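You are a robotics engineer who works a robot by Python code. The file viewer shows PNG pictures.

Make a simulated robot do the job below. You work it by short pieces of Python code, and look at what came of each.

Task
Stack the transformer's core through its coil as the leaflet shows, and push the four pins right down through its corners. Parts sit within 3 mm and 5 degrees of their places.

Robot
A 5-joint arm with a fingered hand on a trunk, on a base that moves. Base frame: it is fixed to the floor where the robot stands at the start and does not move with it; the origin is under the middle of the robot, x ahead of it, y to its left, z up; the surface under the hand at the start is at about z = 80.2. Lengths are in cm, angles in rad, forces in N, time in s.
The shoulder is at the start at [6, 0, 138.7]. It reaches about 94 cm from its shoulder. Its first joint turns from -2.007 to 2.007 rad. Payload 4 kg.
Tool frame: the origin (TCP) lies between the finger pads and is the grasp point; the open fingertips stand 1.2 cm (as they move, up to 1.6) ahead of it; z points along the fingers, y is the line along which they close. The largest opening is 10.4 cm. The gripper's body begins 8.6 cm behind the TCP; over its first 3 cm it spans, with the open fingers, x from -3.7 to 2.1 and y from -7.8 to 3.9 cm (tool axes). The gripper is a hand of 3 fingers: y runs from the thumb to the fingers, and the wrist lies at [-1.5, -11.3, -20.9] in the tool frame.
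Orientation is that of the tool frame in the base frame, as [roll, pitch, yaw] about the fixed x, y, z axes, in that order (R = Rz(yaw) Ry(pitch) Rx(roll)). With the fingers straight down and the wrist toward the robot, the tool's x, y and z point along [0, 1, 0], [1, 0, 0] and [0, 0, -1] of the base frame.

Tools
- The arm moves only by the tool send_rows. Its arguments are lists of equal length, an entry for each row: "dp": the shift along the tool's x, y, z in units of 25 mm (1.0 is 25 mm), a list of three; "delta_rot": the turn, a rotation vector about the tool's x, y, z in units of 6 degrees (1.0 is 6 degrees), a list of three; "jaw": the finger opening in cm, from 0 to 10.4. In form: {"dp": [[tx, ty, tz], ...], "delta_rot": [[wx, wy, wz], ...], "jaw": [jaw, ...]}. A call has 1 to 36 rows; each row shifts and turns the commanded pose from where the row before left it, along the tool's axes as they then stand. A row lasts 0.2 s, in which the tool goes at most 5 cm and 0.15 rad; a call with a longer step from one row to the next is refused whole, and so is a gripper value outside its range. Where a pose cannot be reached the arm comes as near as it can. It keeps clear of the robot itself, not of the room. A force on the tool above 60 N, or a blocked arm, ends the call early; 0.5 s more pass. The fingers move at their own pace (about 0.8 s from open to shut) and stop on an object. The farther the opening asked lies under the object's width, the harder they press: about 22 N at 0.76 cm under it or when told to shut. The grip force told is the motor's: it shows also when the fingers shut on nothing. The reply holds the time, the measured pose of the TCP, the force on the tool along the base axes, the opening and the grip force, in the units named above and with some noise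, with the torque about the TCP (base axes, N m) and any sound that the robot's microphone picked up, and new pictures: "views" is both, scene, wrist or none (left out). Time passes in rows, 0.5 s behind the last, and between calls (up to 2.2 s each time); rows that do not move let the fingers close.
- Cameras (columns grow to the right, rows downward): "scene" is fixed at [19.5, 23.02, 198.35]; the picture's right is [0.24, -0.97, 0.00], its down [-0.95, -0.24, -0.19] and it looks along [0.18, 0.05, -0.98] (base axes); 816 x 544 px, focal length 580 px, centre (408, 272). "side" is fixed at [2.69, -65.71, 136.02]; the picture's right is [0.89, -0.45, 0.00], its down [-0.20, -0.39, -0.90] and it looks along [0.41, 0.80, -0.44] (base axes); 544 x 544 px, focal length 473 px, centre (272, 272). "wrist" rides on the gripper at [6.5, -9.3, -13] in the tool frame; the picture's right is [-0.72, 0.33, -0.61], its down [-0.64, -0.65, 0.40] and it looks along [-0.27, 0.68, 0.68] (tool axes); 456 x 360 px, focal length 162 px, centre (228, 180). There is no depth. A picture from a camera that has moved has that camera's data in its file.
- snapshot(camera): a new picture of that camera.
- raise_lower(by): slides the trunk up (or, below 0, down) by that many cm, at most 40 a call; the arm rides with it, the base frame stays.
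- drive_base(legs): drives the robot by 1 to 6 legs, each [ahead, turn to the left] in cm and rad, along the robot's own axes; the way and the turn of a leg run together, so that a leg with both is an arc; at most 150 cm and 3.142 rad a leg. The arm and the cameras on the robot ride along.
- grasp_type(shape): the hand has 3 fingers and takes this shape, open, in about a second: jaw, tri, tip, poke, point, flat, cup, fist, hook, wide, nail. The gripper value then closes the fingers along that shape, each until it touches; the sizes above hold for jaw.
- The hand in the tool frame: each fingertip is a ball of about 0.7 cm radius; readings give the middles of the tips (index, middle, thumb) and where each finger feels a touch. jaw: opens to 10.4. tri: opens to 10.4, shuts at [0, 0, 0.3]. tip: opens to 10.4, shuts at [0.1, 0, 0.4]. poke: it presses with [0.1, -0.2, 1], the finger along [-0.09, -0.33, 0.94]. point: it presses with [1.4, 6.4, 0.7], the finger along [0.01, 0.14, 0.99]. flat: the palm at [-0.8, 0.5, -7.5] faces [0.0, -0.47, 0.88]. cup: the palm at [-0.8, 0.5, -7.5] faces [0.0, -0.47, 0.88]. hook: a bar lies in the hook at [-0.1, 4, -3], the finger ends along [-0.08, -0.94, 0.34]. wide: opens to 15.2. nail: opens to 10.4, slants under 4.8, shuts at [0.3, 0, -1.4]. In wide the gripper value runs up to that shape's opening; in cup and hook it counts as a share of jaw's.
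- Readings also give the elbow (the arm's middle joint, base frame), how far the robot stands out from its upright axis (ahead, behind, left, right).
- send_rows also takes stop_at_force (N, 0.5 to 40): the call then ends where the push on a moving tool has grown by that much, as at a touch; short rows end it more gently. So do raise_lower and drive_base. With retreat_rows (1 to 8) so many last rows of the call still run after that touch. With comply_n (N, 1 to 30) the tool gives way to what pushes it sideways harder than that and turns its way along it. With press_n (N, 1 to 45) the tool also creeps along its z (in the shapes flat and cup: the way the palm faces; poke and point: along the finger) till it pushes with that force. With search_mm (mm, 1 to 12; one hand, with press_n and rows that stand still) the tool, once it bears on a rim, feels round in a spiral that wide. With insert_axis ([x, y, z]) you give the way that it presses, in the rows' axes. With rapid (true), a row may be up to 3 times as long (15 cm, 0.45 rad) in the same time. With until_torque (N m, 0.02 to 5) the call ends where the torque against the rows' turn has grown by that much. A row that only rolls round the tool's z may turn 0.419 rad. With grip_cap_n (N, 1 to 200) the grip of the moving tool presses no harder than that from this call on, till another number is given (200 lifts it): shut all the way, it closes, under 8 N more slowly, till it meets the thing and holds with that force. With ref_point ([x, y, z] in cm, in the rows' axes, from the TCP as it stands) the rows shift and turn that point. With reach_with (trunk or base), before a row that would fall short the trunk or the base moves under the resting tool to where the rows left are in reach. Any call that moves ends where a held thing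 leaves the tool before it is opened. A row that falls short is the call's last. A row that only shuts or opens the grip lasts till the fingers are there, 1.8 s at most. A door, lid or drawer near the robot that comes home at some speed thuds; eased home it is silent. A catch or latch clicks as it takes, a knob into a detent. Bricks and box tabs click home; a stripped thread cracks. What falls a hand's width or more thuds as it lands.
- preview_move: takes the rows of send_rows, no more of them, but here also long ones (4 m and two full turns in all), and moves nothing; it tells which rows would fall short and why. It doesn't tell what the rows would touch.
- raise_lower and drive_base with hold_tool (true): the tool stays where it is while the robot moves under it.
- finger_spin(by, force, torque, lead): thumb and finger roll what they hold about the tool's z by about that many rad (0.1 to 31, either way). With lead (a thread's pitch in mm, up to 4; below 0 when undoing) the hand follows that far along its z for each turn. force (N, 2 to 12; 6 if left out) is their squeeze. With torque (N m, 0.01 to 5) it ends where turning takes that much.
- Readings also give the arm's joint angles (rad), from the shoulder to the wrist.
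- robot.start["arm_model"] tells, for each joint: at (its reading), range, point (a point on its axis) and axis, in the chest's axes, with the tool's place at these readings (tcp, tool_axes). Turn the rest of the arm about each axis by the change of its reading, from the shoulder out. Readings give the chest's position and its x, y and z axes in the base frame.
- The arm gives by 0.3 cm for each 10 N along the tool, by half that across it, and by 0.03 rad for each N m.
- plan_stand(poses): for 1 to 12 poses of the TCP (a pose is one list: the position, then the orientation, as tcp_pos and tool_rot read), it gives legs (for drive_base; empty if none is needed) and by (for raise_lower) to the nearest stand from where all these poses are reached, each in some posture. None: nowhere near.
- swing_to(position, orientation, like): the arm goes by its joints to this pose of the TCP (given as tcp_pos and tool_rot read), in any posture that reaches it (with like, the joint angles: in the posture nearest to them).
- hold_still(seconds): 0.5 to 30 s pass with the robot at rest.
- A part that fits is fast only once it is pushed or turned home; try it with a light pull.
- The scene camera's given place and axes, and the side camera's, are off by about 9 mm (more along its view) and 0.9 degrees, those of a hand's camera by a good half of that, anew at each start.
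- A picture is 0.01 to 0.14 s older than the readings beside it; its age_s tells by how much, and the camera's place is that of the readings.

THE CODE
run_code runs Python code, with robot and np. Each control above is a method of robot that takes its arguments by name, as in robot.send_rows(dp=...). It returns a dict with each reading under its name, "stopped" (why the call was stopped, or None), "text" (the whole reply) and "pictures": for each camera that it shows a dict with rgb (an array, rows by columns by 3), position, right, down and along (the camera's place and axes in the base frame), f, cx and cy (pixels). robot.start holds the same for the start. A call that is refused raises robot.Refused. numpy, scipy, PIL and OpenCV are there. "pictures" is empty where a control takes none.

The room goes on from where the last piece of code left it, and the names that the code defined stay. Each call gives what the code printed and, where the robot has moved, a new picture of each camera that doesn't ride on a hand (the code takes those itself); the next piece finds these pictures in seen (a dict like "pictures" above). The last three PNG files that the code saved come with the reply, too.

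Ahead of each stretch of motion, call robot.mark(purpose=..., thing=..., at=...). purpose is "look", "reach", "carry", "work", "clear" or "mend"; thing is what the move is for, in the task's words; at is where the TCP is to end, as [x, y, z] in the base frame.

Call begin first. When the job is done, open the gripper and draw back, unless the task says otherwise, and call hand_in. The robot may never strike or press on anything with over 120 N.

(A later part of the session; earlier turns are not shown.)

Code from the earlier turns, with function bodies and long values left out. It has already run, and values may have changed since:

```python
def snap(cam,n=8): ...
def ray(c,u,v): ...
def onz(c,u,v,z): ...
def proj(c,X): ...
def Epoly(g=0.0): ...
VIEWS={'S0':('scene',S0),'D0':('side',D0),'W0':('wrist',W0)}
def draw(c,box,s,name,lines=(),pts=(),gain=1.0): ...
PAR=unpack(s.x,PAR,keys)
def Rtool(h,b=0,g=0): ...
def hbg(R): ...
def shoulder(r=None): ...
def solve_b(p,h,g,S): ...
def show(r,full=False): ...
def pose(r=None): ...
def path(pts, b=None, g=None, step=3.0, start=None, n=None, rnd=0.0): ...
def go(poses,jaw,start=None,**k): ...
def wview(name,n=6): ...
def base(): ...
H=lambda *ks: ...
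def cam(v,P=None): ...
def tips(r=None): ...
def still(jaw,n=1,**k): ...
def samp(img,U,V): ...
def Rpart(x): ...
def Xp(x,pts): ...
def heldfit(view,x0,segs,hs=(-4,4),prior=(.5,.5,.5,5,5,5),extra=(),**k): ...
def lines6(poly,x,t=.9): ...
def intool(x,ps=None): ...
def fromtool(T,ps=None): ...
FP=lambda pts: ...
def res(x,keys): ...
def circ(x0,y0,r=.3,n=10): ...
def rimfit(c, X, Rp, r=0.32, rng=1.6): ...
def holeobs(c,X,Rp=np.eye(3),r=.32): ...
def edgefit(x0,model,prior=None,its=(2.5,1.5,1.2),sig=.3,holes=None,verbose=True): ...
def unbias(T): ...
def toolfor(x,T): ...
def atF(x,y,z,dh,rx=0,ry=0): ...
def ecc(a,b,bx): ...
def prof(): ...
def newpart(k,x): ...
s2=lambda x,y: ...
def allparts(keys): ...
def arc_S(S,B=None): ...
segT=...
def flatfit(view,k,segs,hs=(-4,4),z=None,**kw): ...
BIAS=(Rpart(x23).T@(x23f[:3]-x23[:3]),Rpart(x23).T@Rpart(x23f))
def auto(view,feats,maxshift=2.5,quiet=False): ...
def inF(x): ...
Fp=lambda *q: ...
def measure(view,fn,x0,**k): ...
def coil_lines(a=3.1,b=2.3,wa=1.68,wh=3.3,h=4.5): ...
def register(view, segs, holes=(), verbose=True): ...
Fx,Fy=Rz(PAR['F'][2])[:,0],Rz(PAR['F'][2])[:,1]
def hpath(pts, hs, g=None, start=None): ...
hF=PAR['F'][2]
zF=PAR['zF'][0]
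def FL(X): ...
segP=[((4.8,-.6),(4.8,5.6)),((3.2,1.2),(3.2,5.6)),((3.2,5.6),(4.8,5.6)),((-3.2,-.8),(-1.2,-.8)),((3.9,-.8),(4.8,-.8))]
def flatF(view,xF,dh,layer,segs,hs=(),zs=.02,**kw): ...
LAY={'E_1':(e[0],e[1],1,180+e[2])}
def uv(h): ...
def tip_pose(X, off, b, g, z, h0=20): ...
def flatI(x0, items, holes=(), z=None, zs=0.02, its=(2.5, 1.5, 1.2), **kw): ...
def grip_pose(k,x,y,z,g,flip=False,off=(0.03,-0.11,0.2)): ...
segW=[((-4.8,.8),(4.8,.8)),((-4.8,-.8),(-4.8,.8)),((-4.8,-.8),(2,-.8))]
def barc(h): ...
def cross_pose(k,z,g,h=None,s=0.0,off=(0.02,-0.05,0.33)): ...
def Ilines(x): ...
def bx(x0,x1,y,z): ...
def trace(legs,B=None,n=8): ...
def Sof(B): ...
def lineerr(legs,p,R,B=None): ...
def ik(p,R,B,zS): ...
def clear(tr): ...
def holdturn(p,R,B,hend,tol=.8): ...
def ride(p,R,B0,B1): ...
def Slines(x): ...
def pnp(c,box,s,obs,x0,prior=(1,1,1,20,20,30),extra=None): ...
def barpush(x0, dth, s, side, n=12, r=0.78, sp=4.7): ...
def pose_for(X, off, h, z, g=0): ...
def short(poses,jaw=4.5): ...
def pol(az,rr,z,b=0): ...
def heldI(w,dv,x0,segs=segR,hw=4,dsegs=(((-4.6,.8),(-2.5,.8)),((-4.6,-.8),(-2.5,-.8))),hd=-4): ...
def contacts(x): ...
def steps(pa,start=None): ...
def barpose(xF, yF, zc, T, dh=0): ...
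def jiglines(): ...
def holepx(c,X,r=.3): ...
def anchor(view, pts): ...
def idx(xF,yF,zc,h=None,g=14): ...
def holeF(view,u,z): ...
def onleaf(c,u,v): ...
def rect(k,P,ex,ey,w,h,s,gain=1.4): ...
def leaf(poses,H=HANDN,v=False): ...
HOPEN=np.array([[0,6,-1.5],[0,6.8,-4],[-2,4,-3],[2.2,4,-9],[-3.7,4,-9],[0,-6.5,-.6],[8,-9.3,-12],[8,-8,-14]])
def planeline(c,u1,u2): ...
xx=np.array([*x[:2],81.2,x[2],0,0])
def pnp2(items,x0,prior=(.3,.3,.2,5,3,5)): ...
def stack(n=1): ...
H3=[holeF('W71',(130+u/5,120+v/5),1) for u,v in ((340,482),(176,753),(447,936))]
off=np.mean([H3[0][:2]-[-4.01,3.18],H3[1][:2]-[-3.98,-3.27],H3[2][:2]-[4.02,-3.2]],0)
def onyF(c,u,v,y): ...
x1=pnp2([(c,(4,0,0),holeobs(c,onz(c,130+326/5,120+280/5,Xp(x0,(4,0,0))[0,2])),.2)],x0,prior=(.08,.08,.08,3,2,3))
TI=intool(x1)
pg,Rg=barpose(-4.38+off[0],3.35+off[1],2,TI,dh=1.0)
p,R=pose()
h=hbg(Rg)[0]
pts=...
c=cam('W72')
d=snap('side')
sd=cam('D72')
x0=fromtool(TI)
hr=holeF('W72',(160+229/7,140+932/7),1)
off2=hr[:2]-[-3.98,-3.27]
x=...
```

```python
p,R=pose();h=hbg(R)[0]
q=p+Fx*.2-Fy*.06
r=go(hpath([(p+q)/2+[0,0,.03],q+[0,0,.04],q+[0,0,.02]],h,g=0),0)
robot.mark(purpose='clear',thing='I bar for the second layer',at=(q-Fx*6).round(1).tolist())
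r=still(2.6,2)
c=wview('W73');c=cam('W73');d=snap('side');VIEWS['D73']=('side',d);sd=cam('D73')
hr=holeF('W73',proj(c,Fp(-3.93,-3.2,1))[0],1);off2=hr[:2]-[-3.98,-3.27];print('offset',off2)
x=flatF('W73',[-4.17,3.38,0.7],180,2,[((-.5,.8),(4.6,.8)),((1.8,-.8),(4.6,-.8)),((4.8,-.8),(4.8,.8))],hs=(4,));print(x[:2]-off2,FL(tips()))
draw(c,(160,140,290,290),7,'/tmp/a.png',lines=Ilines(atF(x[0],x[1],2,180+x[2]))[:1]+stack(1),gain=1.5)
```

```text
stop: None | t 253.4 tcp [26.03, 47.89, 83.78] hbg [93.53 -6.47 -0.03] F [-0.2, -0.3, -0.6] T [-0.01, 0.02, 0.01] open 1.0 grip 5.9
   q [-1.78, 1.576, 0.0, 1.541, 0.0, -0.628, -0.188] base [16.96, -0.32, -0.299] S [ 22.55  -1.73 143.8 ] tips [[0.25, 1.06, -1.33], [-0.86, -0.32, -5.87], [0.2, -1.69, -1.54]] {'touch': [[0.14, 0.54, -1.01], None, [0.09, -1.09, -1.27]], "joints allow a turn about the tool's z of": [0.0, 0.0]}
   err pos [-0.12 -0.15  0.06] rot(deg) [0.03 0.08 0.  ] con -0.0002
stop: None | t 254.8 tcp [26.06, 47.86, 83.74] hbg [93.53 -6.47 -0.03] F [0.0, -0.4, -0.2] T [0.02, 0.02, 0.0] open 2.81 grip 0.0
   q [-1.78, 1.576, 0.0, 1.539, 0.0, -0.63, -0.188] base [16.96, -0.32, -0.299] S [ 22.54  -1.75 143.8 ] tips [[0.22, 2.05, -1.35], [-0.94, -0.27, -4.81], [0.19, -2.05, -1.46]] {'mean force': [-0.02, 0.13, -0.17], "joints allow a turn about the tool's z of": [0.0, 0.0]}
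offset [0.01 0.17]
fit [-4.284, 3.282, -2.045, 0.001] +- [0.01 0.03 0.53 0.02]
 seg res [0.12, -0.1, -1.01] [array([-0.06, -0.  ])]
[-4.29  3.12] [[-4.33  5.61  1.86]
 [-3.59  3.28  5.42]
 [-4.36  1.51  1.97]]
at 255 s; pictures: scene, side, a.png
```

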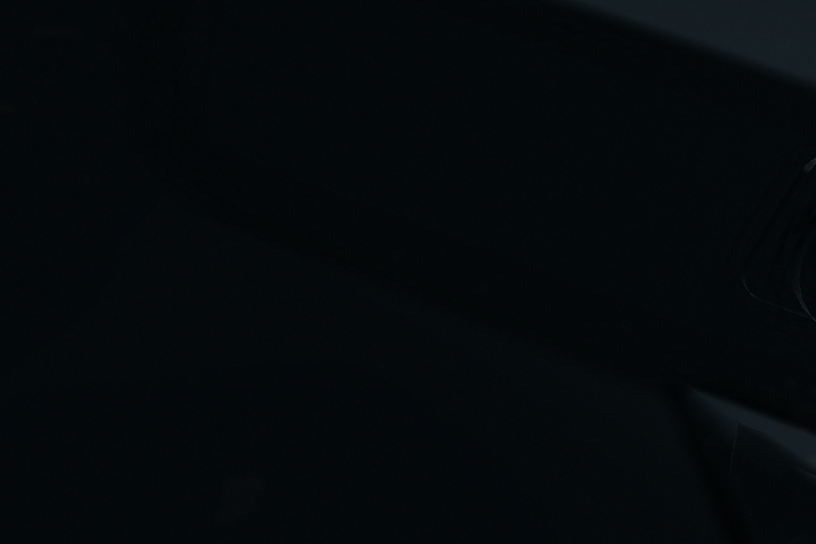

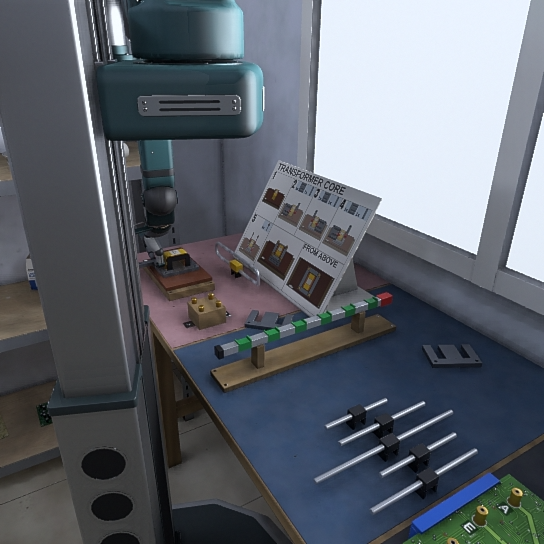

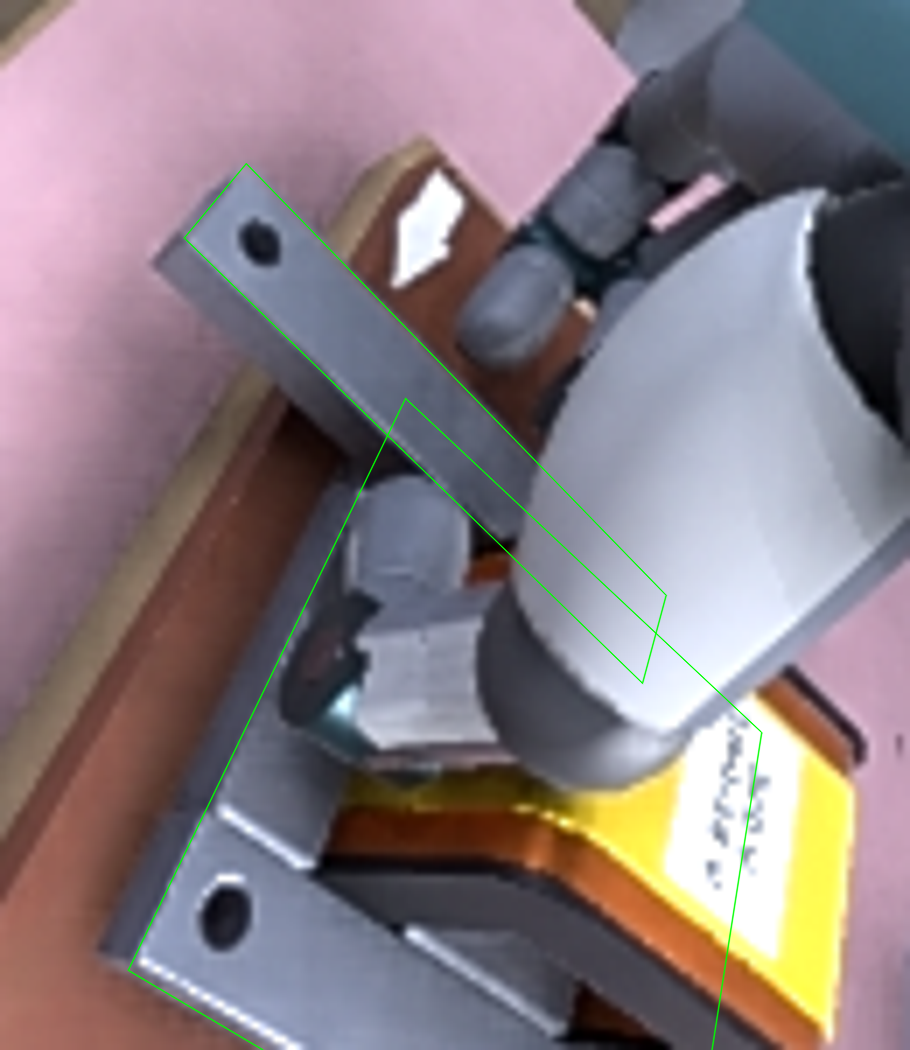

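```python
MID=np.array([0.25,-0.03,-1.4]);p,R=pose();t0=FL(p+R@MID)[0];print(t0);hh=hF+90
def mid(xF,yF,z=None): return pose_for(Fp(xF,yF),MID,hh,zF+(t0[2]-.03 if z is None else z))
yb=3.42
pa=[mid(a,yb) for a in (-4.7,-5.6,-7,-8.6,-9.8,-10.3,-10.3,-10.3,-10.3)];jw=[2.6]*6+[0.4]*3
print(steps(pa),short(pa))
r=go(pa,jw)
c=wview('W74');c=cam('W74');print(FL(tips()))
x=flatF('W74',[-4.28,3.33,0],180,2,[((4.8,-.8),(4.8,.8))],hs=(4,))
draw(c,(160,140,290,290),7,'/tmp/a.png',lines=Ilines(atF(x[0],x[1],2,180+x[2]))[:1]+stack(1),pts=list(tips()),gain=1.5)
```

```text
[-4.38  3.53  1.9 ]
(9, np.float64(1.63), np.float64(0.023)) None
stop: None | t 258.3 tcp [20.24, 47.42, 83.8] hbg [94.27 -2.29  0.03] F [0.3, 0.6, -0.1] T [0.01, -0.02, 0.0] open 0.34 grip 0.0
   q [-1.89, 1.574, 0.0, 1.557, 0.0, -0.634, -0.066] base [16.96, -0.32, -0.299] S [ 22.54  -1.75 143.8 ] tips [[0.38, 0.66, -1.44], [-0.83, -0.45, -4.95], [0.32, -0.87, -1.57]] {'mean force': [-0.07, -0.03, -0.01], "joints allow a turn about the tool's z of": [0.0, 0.0]}
   err pos [0.18 0.11 0.13] rot(deg) [-0.02 -0.2   0.11] con 0.0003
[[-10.25   4.2    2.02]
 [ -9.18   3.1    5.58]
 [-10.2    2.67   2.16]]
fit [-4.677, 3.823, 12.046, -0.0] +- [0.07 0.27 4.02 0.02]
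 seg res [0.04] [array([2.13, 0.01])]
at 258 s; pictures: scene, side, a.png
```

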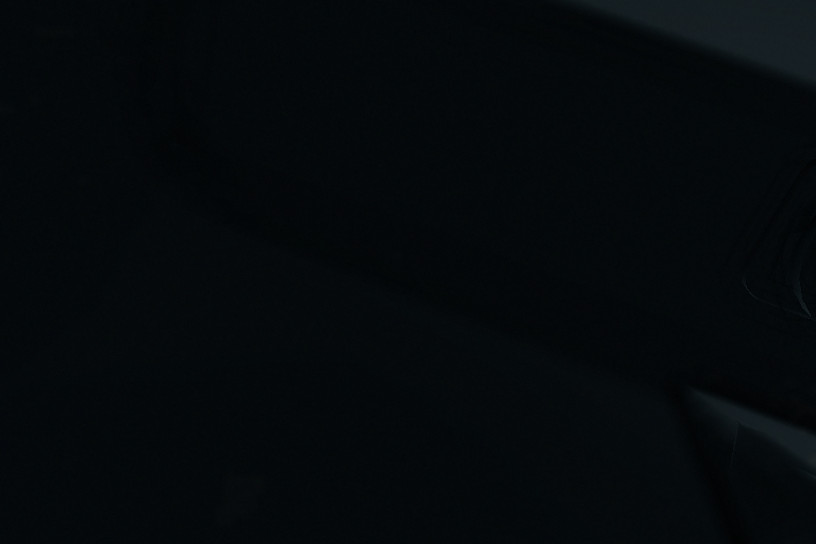

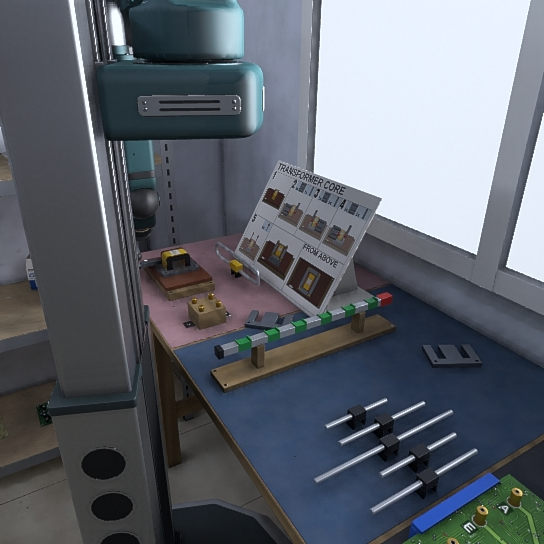

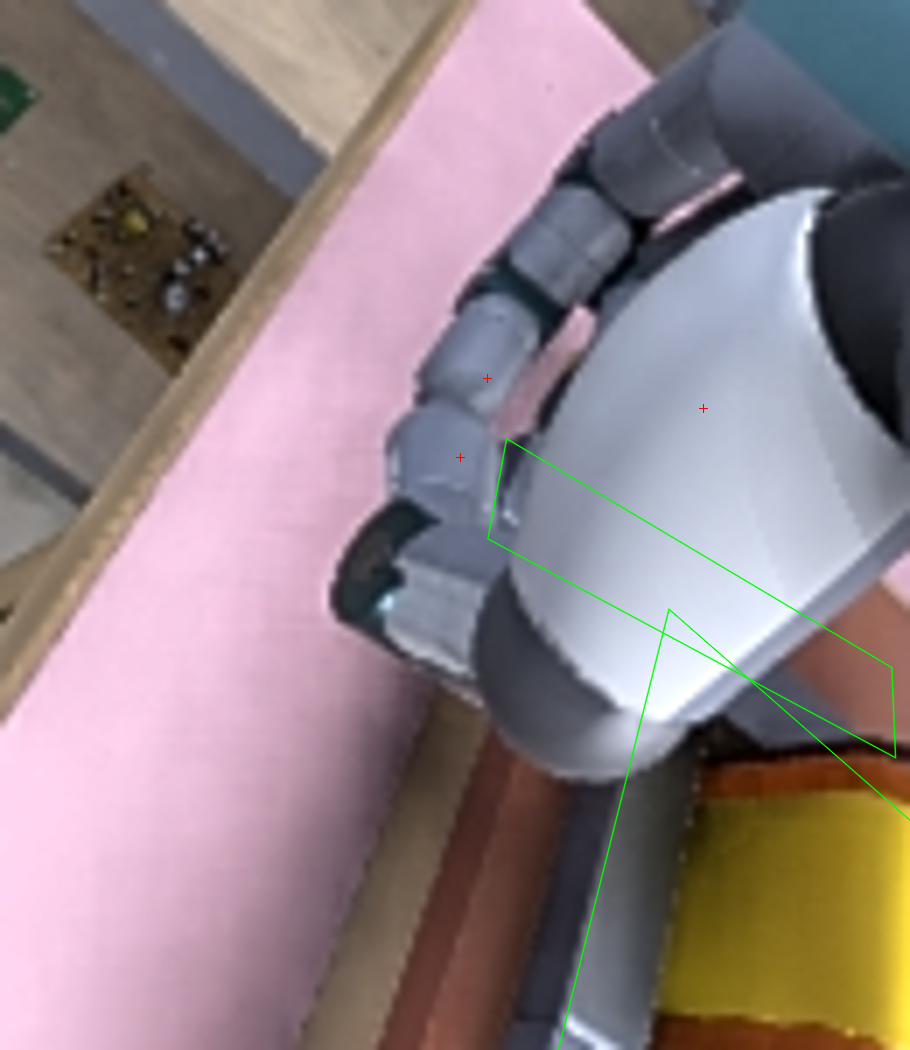

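```python
MID=np.array([0.33,-0.08,-1.48]);p,R=pose();t0=FL(p+R@MID)[0];print(t0)
zc=t0[2]-.2;yb=t0[1]-.03
pa=[mid(a,yb,zc) for a in (-10.0,-9.7,-9.3,-8.7,-8.0,-7.3,-6.7,-6.2,-5.9,-5.75)]
robot.mark(purpose='work',thing='slide the second layer I bar home',at=mid(-5.45,yb,zc)[0].round(1).tolist())
r=go(pa,0.4)
c=wview('W75');c=cam('W75');print(FL(tips()))
draw(c,(190,170,290,290),9,'/tmp/a.png',lines=Ilines(atF(-.25,3.3,2,180))[:1]+stack(1),gain=1.7)
draw(c,(190,170,290,290),9,'/tmp/b.png',gain=1.7)
```

```text
[-10.2    3.46   2.07]
stop: None | t 260.6 tcp [24.62, 47.79, 83.34] hbg [94.24 -5.79 -0.26] F [-0.2, 0.0, 0.4] T [0.02, 0.0, 0.01] open 0.42 grip 0.1
   q [-1.808, 1.587, 0.0, 1.541, 0.0, -0.642, -0.168] base [16.96, -0.32, -0.299] S [ 22.54  -1.75 143.8 ] tips [[0.4, 0.93, -1.38], [-0.93, -0.38, -4.69], [0.19, -0.99, -1.42]] {"joints allow a turn about the tool's z of": [0.0, 0.0]}
   err pos [-0.16  0.07 -0.28] rot(deg) [0.25 0.14 0.08] con 0.0015
[[-5.96  4.51  1.48]
 [-4.97  3.19  4.9 ]
 [-5.75  2.59  1.53]]
at 261 s; pictures: scene, side, a.png, b.png
```

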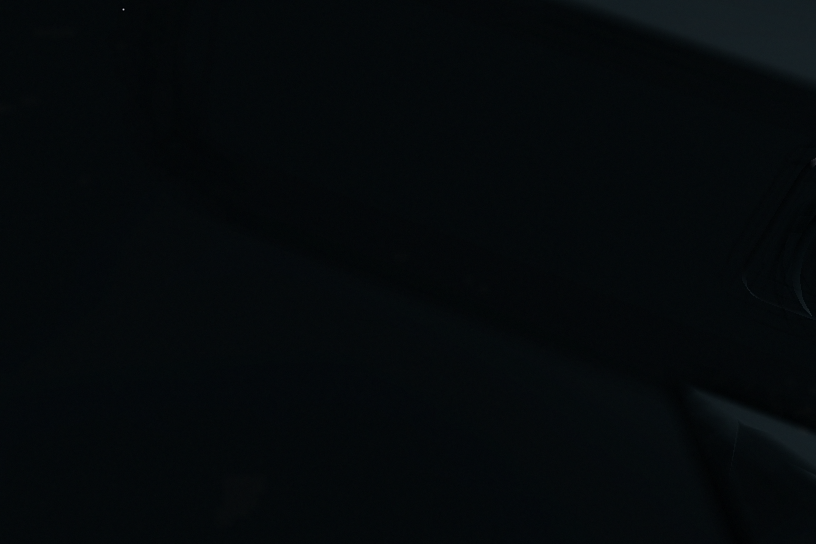

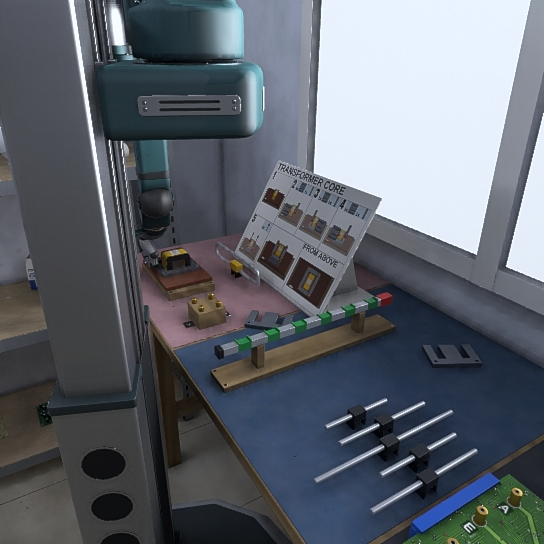

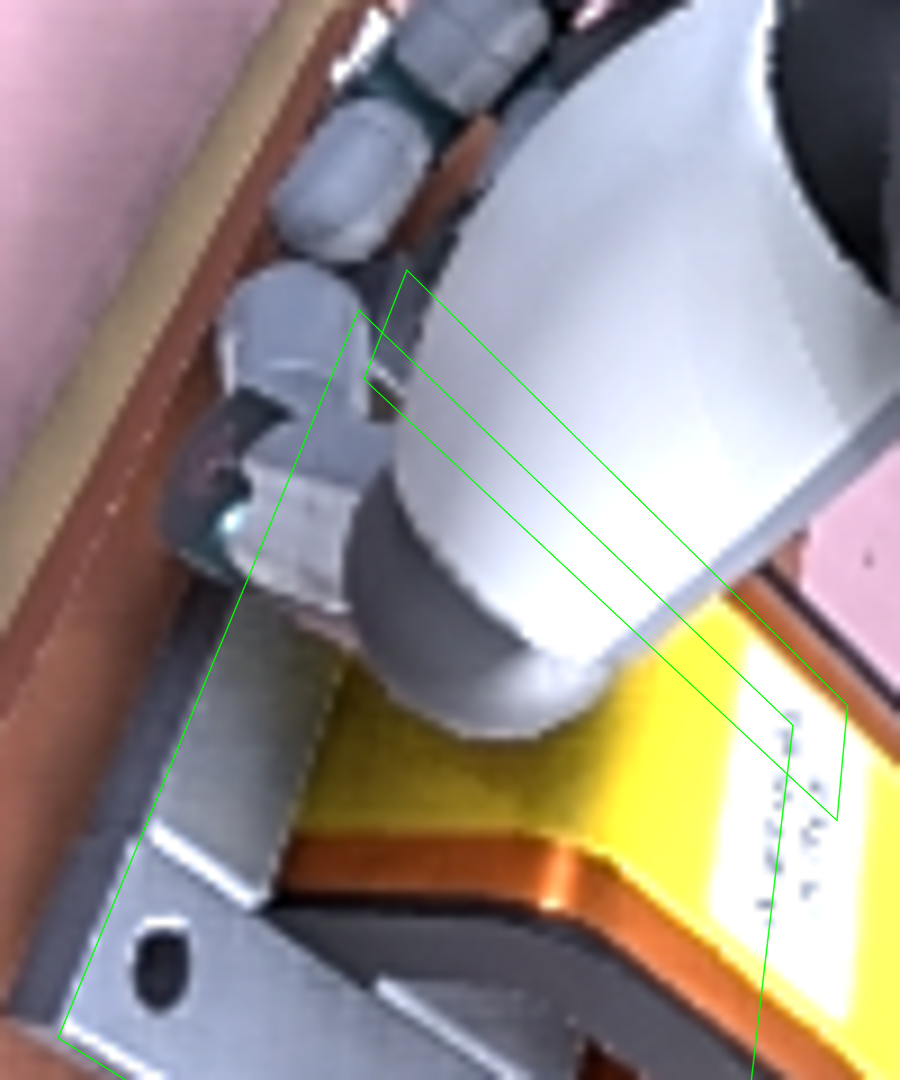

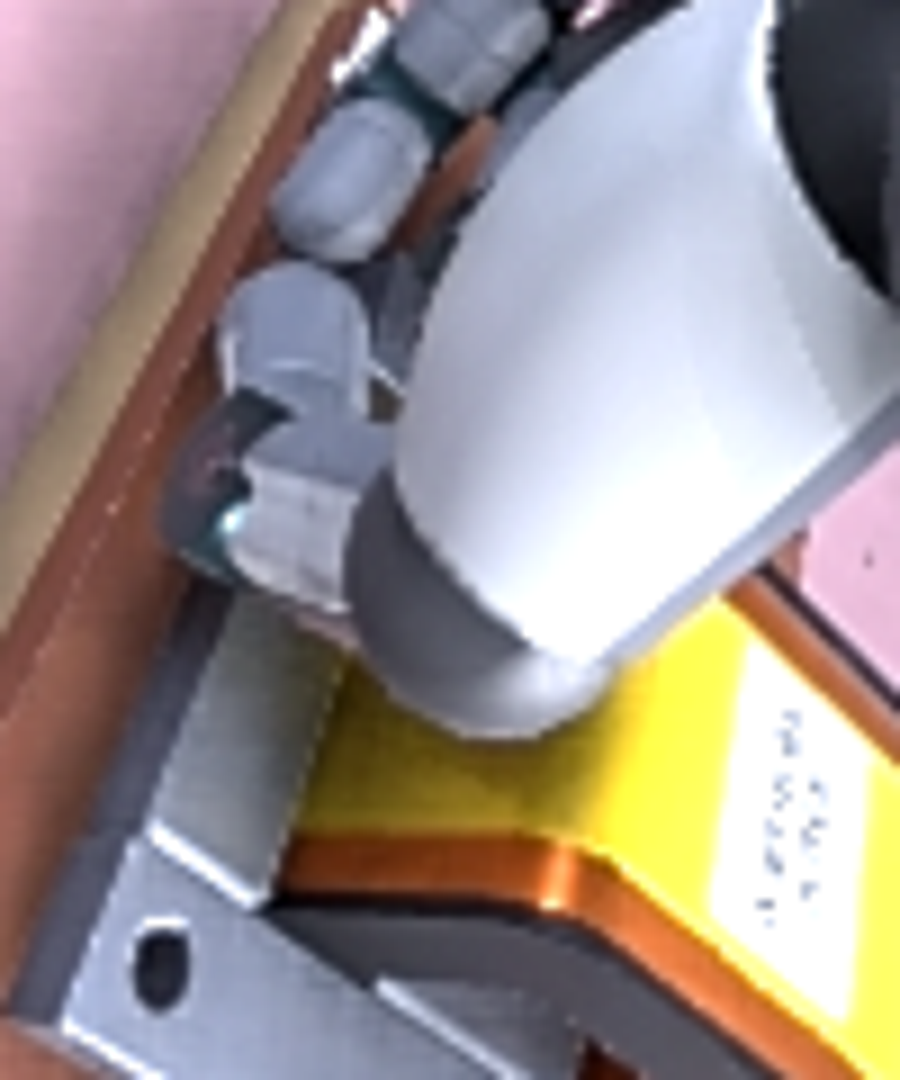

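```python
hr=holeF('W75',(190+161/9,170+966/9),1);o=hr[:2]-[-3.98,-3.27];print('offset',o)
for u in ((372,357),(402,255)): print(FL(onz(c,190+u[0]/9,170+u[1]/9,zF+2))[0][:2]-o)
for u in ((233,600),(147,826),(62,1030)): print('layer1 edge',FL(onz(c,190+u[0]/9,170+u[1]/9,zF+1))[0][:2]-o)
x=flatF('W75',[-.25,3.45,0],180,2,[((4.8,-.6),(4.8,.7))],its=(1.5,1.2));print(x[:2]-o)
```

```text
offset [-0.07  0.14]
[-4.98  2.67]
[-5.12  4.08]
layer1 edge [-4.79 -0.09]
layer1 edge [-4.71 -2.36]
layer1 edge [-4.72 -4.08]
fit [-0.396, 3.447, 0.854, -0.0] +- [0.04 0.4  3.3  0.02]
 seg res [-0.0] 
[-0.33  3.31]
at 261 s; pictures: none, as the robot has not moved
```

```python
p,R=pose();h=hbg(R)[0];up=np.array([0,0,.1])
q=p+Fx*.30-Fy*.14+up
pts=[p+up+Fx*.1-Fy*.05,p+up+Fx*.22-Fy*.1,q,q,q,q-Fx*.45,q-Fx*.6+[0,0,1],q-Fx*.5+[0,0,2.6],q+Fx*.3+[0,0,4.2],q+Fx*1.6+Fy*.5+[0,0,5.0],q+Fx*2.4+Fy*.8+[0,0,5.2]]
r=go(hpath(pts,h,g=0),0.4)
c=wview('W76');c=cam('W76');d=snap('side');VIEWS['D76']=('side',d);sd=cam('D76')
draw(c,(130,150,300,330),6,'/tmp/a.png',lines=Ilines(atF(0,3.35,2,180))[:1]+stack(1),gain=1.6)
draw(sd,(135,235,225,300),11,'/tmp/b.png',gain=1.8)
```

```text
stop: None | t 263.3 tcp [27.33, 48.61, 88.76] hbg [94.18 -7.91  0.26] F [0.3, 1.2, -0.6] T [0.03, 0.01, -0.01] open 0.42 grip 0.1
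   q [-1.759, 1.429, 0.0, 1.67, 0.0, -0.614, -0.229] base [16.96, -0.32, -0.299] S [ 22.55  -1.75 143.8 ] tips [[0.4, 0.93, -1.38], [-0.93, -0.38, -4.69], [0.19, -0.99, -1.42]] {"joints allow a turn about the tool's z of": [0.0, 0.0]}
   err pos [ 0.07 -0.03  0.12] rot(deg) [-0.26 -0.01 -0.06] con -0.0007
at 263 s; pictures: scene, side, a.png, b.png
```

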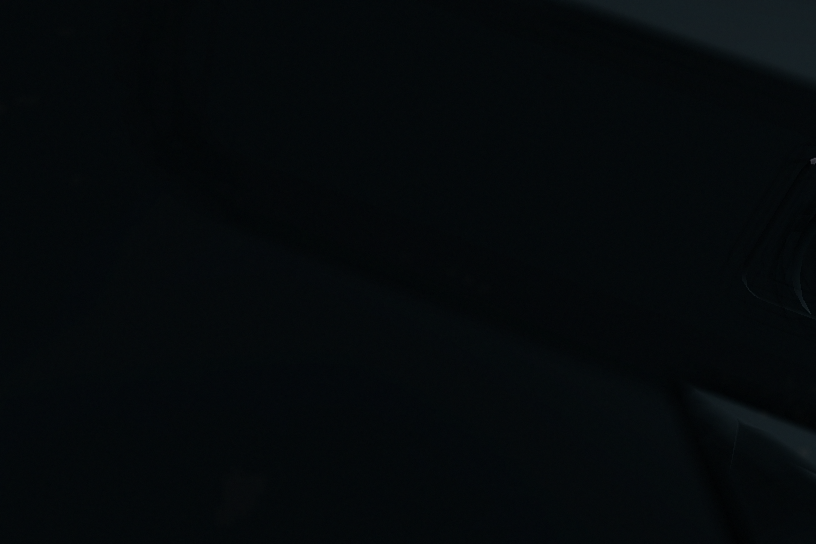

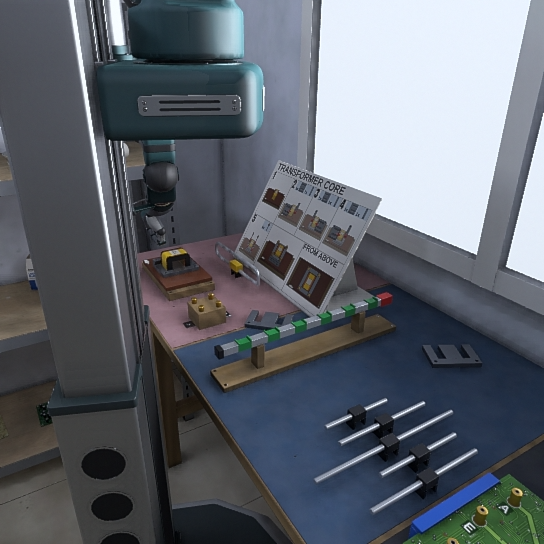

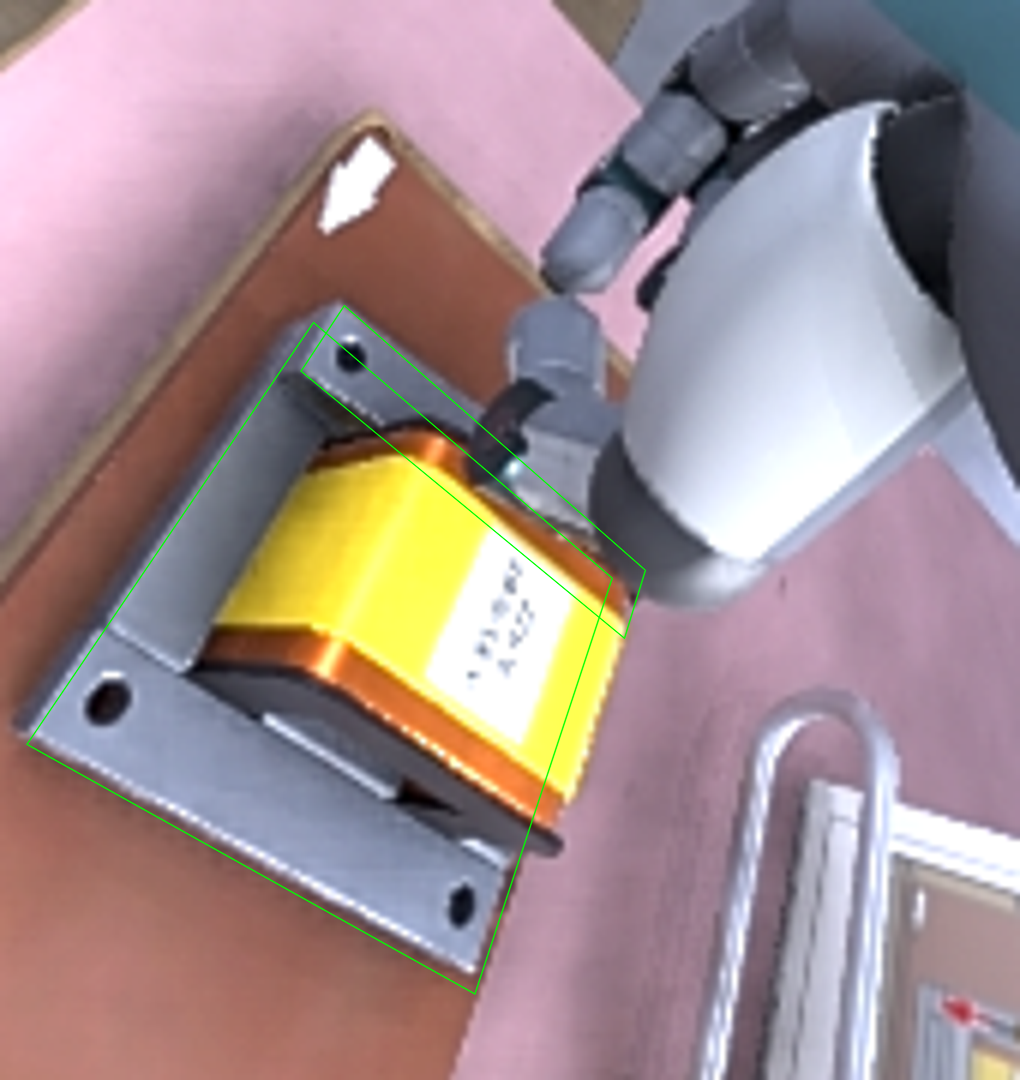

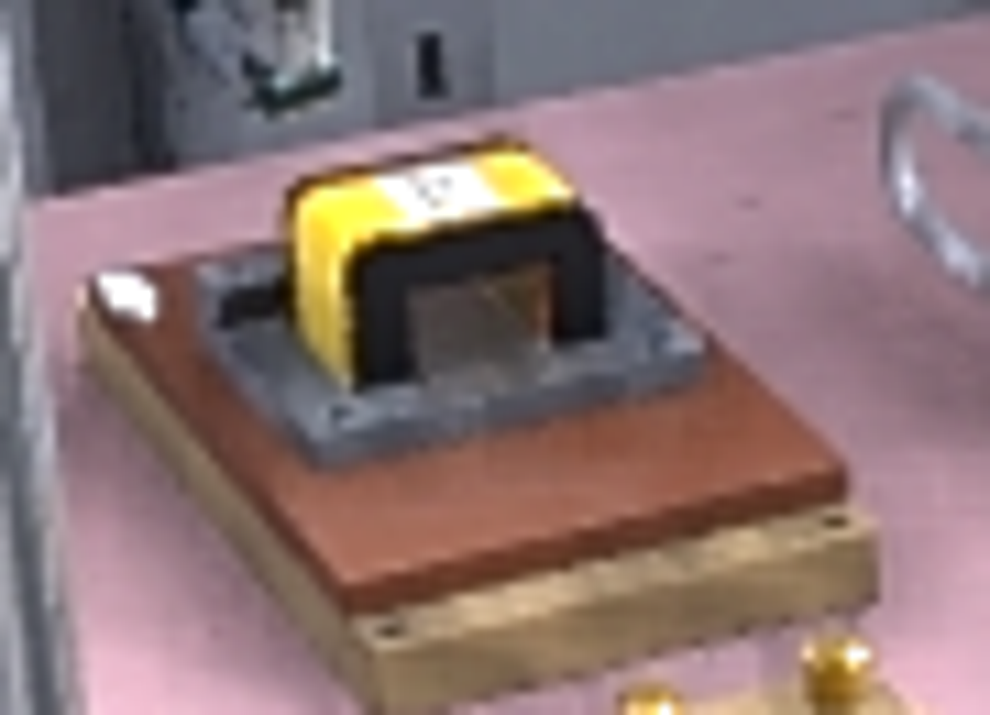

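```python
H3=[holeF('W76',(130+u/6,150+v/6),z) for u,v,z in ((351,354,2),(109,701,1),(461,905,1))];print(np.round(H3,2).tolist())
o=np.mean([H3[1][:2]-[-3.98,-3.27],H3[2][:2]-[4.02,-3.2]],0);print(o,H3[0][:2]-o)
x=flatF('W76',[0,3.4,0],180,2,[((2.2,.8),(4.6,.8)),((1.5,-.8),(4.6,-.8)),((4.8,-.8),(4.8,.8))],hs=(4,),its=(1.5,1.2));print(x[:2]-o)
print(PAR['E3'])
pg,Rg=grip_pose('E3',0,2.15,81.36,0);print(pg,hbg(Rg),ik(pg,Rg,base(),143.8))
print(segT,segP,segW,BIAS)
```

```text
[[-4.1, 3.41, 1.99], [-4.1, -3.08, 0.99], [3.84, -2.98, 0.99]]
[-0.15  0.21] [-3.96  3.2 ]
fit [-0.13, 3.736, 4.812, 0.001] +- [0.02 0.05 0.83 0.02]
 seg res [0.05, -0.03, -0.06] [array([-0.05, -0.01])]
[0.02 3.53]
[ 67.92 -15.05 -24.35]
[ 68.89 -13.19  81.36] [-24.35   6.05  -0.  ] (array([-0.01,  1.64,  1.54, -0.69,  0.17]), np.float64(0.0))
[((-4.8, -0.8), (4.8, -0.8)), ((4.8, -0.8), (4.8, 5.6)), ((-4.8, -0.8), (-4.8, 1.6)), ((1.6, 0.8), (3.2, 0.8)), ((3.2, 0.8), (3.2, 5.6)), ((-3.2, 0.8), (-1.6, 0.8)), ((-1.64, 0.8), (-1.64, 3.6)), ((3.2, 5.6), (4.8, 5.6))] [((4.8, -0.6), (4.8, 5.6)), ((3.2, 1.2), (3.2, 5.6)), ((3.2, 5.6), (4.8, 5.6)), ((-3.2, -0.8), (-1.2, -0.8)), ((3.9, -0.8), (4.8, -0.8))] [((-4.8, 0.8), (4.8, 0.8)), ((-4.8, -0.8), (-4.8, 0.8)), ((-4.8, -0.8), (2, -0.8))] (array([ 0.08, -0.02,  0.15]), array([[ 1.  ,  0.  , -0.02],
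       [-0.  ,  1.  , -0.01],
       [ 0.02,  0.01,  1.  ]]))
at 263 s; pictures: none, as the robot has not moved
```

```python
p,R=pose();h0,b0,g0=hbg(R)
a=idx(3.0,6.1,5.2);print(FL(a[0]),hbg(a[1]))
pa=[]
for t,dz in ((.15,.5),(.4,.8),(.7,.6),(.92,.2),(1,0)):
    q=p+(a[0]-p)*t+[0,0,dz];gg=14*t;pa.append((q,Rtool(hh,solve_b(q,hh,gg,shoulder()),gg)))
pa+=[idx(3.0,6.1,z) for z in (4.4,3.3,2.5,2.1)]+[idx(3.0,y,2.0) for y in (5.7,5.3,5.0,4.8,4.68,4.68)]
jw=[2,5,8,10.4]+[10.4]*(len(pa)-4)
print(steps(pa),short(pa,10.4),[FL(q+Q@np.array([0,-5.9,.2]))[0].round(1).tolist() for q,Q in pa[:10]])
robot.mark(purpose='work',thing='square the second layer I bar',at=pa[-1][0].round(1).tolist())
r=go(pa,jw)
c=wview('W77');c=cam('W77');print(FL(tips()))
draw(c,(130,90,300,260),6,'/tmp/a.png',lines=Ilines(atF(-.1,3.4,2,180))[:1]+stack(1),gain=1.6)
```

```text
[[3.01 0.66 6.84]] [94.17 -8.7  14.  ]
(15, np.float64(2.02), np.float64(0.073)) None [[-1.8, -2.2, 6.3], [-0.4, -3.1, 7.3], [1.3, -4.1, 7.9], [2.6, -4.9, 8.1], [3.0, -5.1, 8.1], [3.0, -5.1, 7.3], [3.0, -5.1, 6.2], [3.0, -5.1, 5.4], [3.0, -5.1, 5.0], [3.0, -5.5, 4.9]]
stop: None | t 266.3 tcp [33.29, 44.12, 86.61] hbg [94.25 -8.98 14.08] F [-0.5, 0.0, 0.1] T [0.04, -0.02, 0.02] open 10.15 grip 0.0
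   q [-1.634, 1.436, 0.0, 1.618, 0.0, -0.337, -0.375] base [16.96, -0.32, -0.299] S [ 22.55  -1.74 143.8 ] tips [[-0.02, 5.69, 0.32], [-0.93, -0.38, -4.69], [-0.02, -5.93, 0.15]] {"joints allow a turn about the tool's z of": [0.0, 0.0]}
   err pos [-0.06  0.05 -0.23] rot(deg) [-0.07 -0.03  0.09] con -0.0008
[[ 3.02  4.74  1.72]
 [ 3.14  0.09  8.14]
 [ 3.01 -6.49  4.71]]
at 266 s; pictures: scene, side, a.png
```

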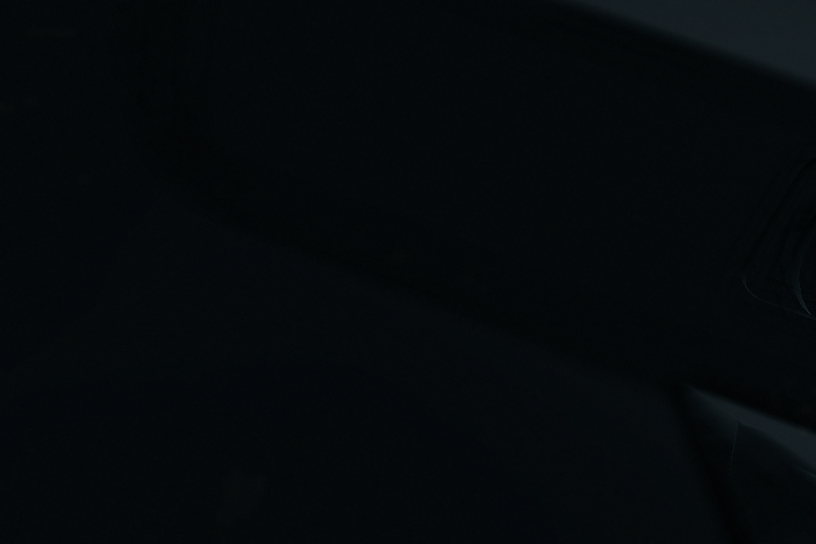

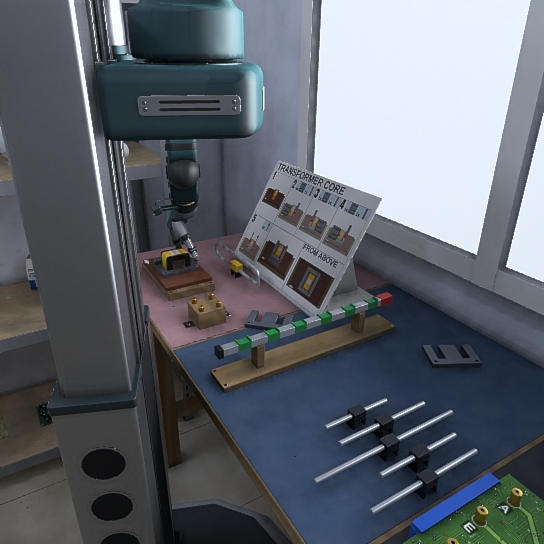

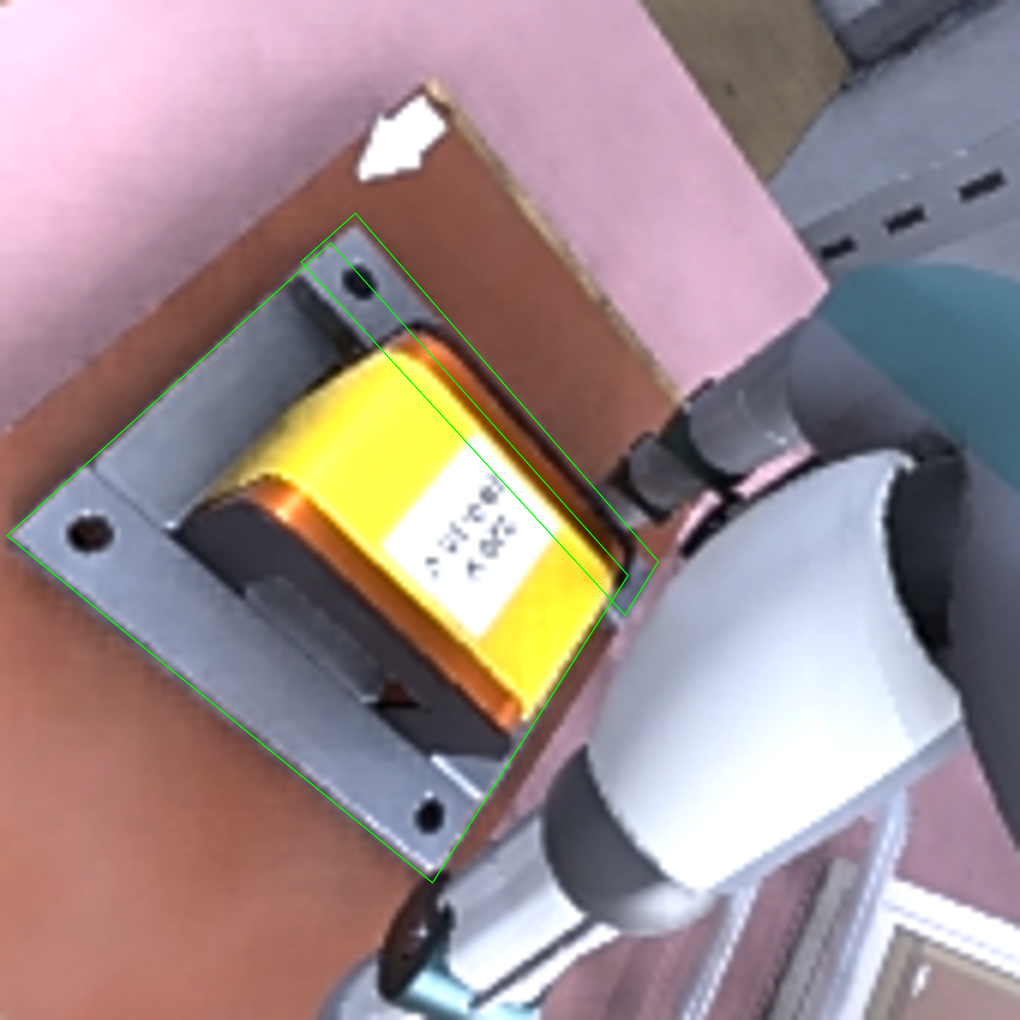

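```python
H3=[holeF('W77',(130+u/6,90+v/6),z) for u,v,z in ((358,282,2),(90,533,1),(429,817,1))];print(np.round(H3,2).tolist())
o=np.mean([H3[1][:2]-[-3.98,-3.27],H3[2][:2]-[4.02,-3.2]],0);print(o,H3[0][:2]-o)
x=flatF('W77',[0,3.3,0],180,2,[((2.4,.8),(4.6,.8)),((1.8,-.8),(4.6,-.8)),((4.8,-.8),(4.8,.8)),((-3.9,-.8),(-4.7,-.8)),((-4.8,-.7),(-4.8,.7))],hs=(4,),its=(1.5,1.2));print(x[:2]-o)
draw(c,(205,150,255,205),16,'/tmp/a.png',lines=Ilines(atF(x[0],x[1],2,180+x[2]))[:1],gain=1.9)
```

```text
[[-3.96, 3.24, 1.99], [-3.98, -3.17, 0.99], [3.98, -3.09, 0.99]]
[-0.02  0.11] [-3.94  3.14]
fit [-0.007, 3.151, -1.282, -0.01] +- [0.02 0.03 0.44 0.03]
 seg res [-0.03, -0.03, 0.04, 0.24, -0.2] [array([-0.29, -0.29])]
[0.01 3.04]
at 266 s; pictures: a.png
```

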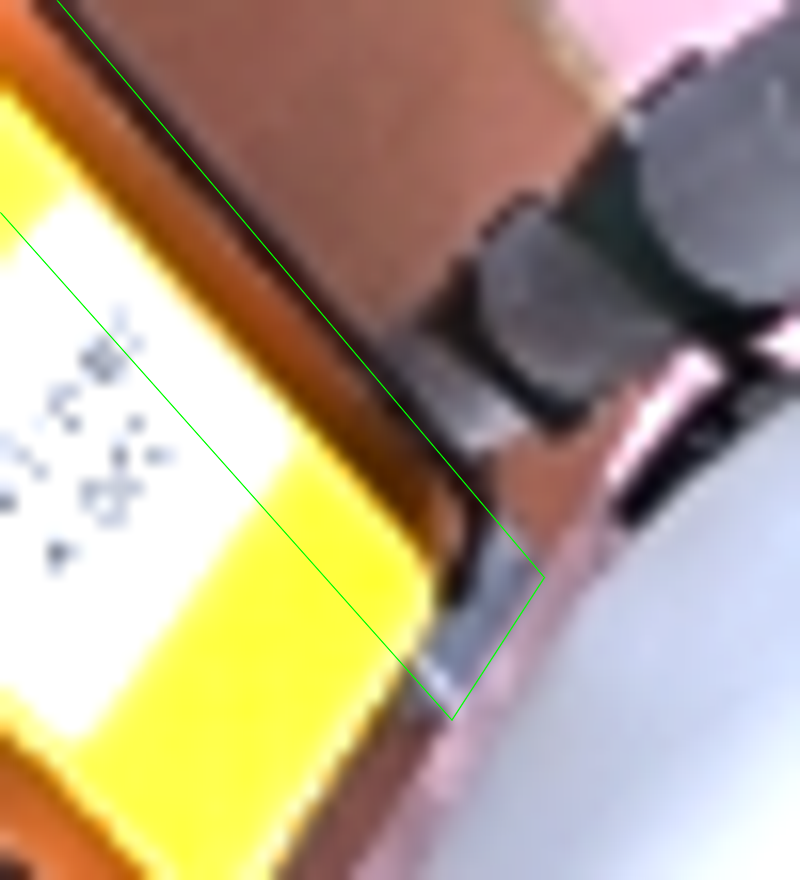

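```python
LAY['I_2']=(0.02,3.1,-1.0)
p,R=pose()
pg,Rg=grip_pose('E3',0,2.15,81.36,0)
robot.mark(purpose='reach',thing='far E, for the second layer',at=pg.round(1).tolist())
up=[idx(3.0,y,z) for y,z in ((5.1,2.1),(5.4,3.2),(5.4,4.9),(5.0,6.2))]
pa=up+path([(38,32,91.5),(44,20.5,91.3),(48,8,91.3),(56,-4,91),(66,-11.5,88),pg+[0,0,3.3]],b=hbg(Rg)[1],g=0,step=3.0,rnd=6,start=up[-1])
print(steps(pa),short(pa,10.4),leaf(pa,HOPEN+[0,0,1],True))
assert short(pa,10.4) is None and leaf(pa,HOPEN+[0,0,1])>2.5 and steps(pa)[2]<.148
r=go(pa,10.4)
r=show(robot.grasp_type(shape='tip'))
c=wview('W78');c=cam('W78');d=snap('side');VIEWS['D78']=('side',d);sd=cam('D78')
def Elines(x): P=Epoly();P=np.vstack([P,P[:1]]);return [Xp(x,np.c_[P,np.zeros(len(P))])]
xx=np.array([*PAR['E3'][:2],81.2,PAR['E3'][2],0,0])
draw(c,(130,120,300,290),6,'/tmp/a.png',lines=Elines(xx),gain=1.8)
```

```text
(28, np.float64(3.93), np.float64(0.172)) None (np.float64(3.8), (16, [0.0, 6.0, -0.5]))
Traceback (most recent call last):
  File "code140", line 9, in <module>
    assert short(pa,10.4) is None and leaf(pa,HOPEN+[0,0,1])>2.5 and steps(pa)[2]<.148
           ^^^^^^^^^^^^^^^^^^^^^^^^^^^^^^^^^^^^^^^^^^^^^^^^^^^^^^^^^^^^^^^^^^^^^^^^^^^
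AssertionError
at 266 s; pictures: scene, side
```

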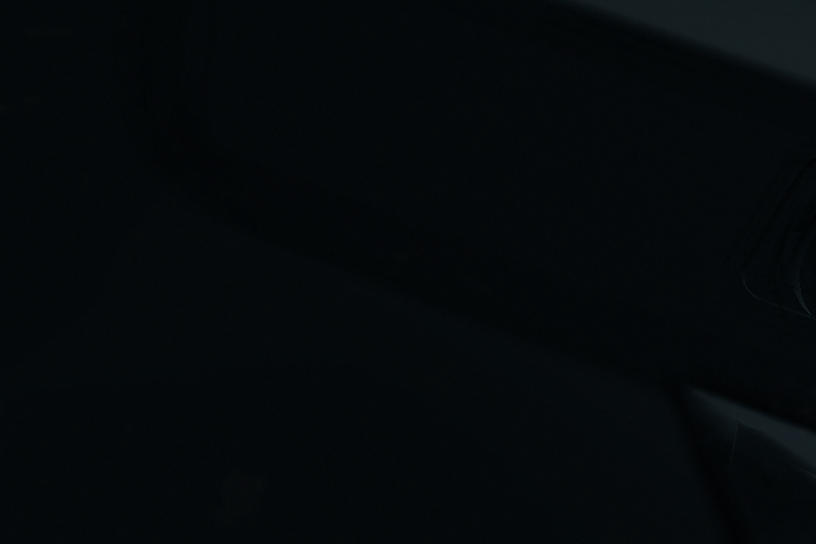

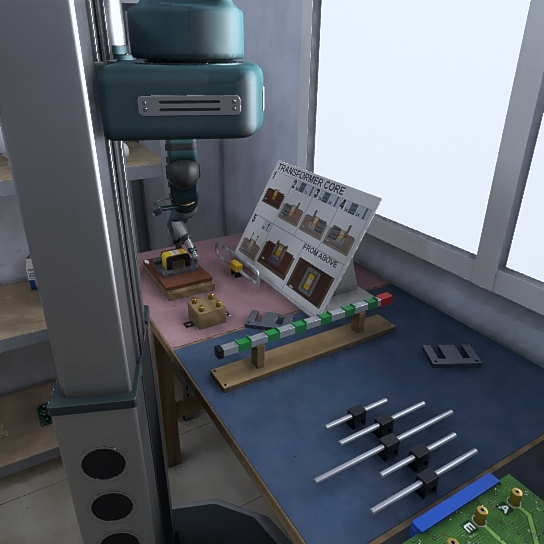

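```python
pa=up+path([(38,32,91.5),(44,20.5,91.3),(48,8,91.3),(56,-4,91),(66,-11.5,88),pg+[0,0,3.3]],b=hbg(Rg)[1],g=0,step=2.45,rnd=6,start=up[-1])
print(steps(pa),short(pa,10.4),leaf(pa,HOPEN+[0,0,1],True))
assert short(pa,10.4) is None and leaf(pa,HOPEN+[0,0,1])>2.5 and steps(pa)[2]<.148
r=go(pa,10.4)
r=show(robot.grasp_type(shape='tip'))
c=wview('W78');c=cam('W78');d=snap('side');VIEWS['D78']=('side',d);sd=cam('D78')
def Elines(x): P=Epoly();P=np.vstack([P,P[:1]]);return [Xp(x,np.c_[P,np.zeros(len(P))])]
xx=np.array([*PAR['E3'][:2],81.2,PAR['E3'][2],0,0])
draw(c,(130,120,300,290),6,'/tmp/a.png',lines=Elines(xx),gain=1.8)
```

```text
(34, np.float64(3.15), np.float64(0.138)) None (np.float64(4.0), (19, [0.0, 6.0, -0.5]))
stop: None | t 273.6 tcp [69.12, -13.05, 84.65] hbg [-24.27   6.07   0.15] F [0.2, -0.6, -0.2] T [0.0, 0.0, 0.01] open 10.13 grip 0.0
   q [-0.014, 1.55, 0.0, 1.637, 0.0, -0.696, 0.176] base [16.96, -0.32, -0.299] S [ 22.54  -1.78 143.81] tips [[-0.02, 5.69, 0.32], [-0.93, -0.38, -4.69], [-0.02, -5.93, 0.15]] {"joints allow a turn about the tool's z of": [0.0, 0.0]}
   err pos [ 0.23  0.14 -0.01] rot(deg) [0.09 0.12 0.09] con -0.0018
stop: None | t 274.5 tcp [69.09, -13.05, 84.65] hbg [-24.27   6.07   0.15] F [0.5, -1.0, 0.1] T [-0.02, -0.01, -0.01] open 10.13 grip 0.1
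   q [-0.014, 1.55, 0.0, 1.637, 0.0, -0.698, 0.176] base [16.96, -0.32, -0.299] S [ 22.54  -1.78 143.8 ] tips [[-0.02, 5.69, 0.32], [-0.93, -0.38, -4.69], [-0.02, -5.93, 0.15]] {}
at 274 s; pictures: scene, side, a.png
```

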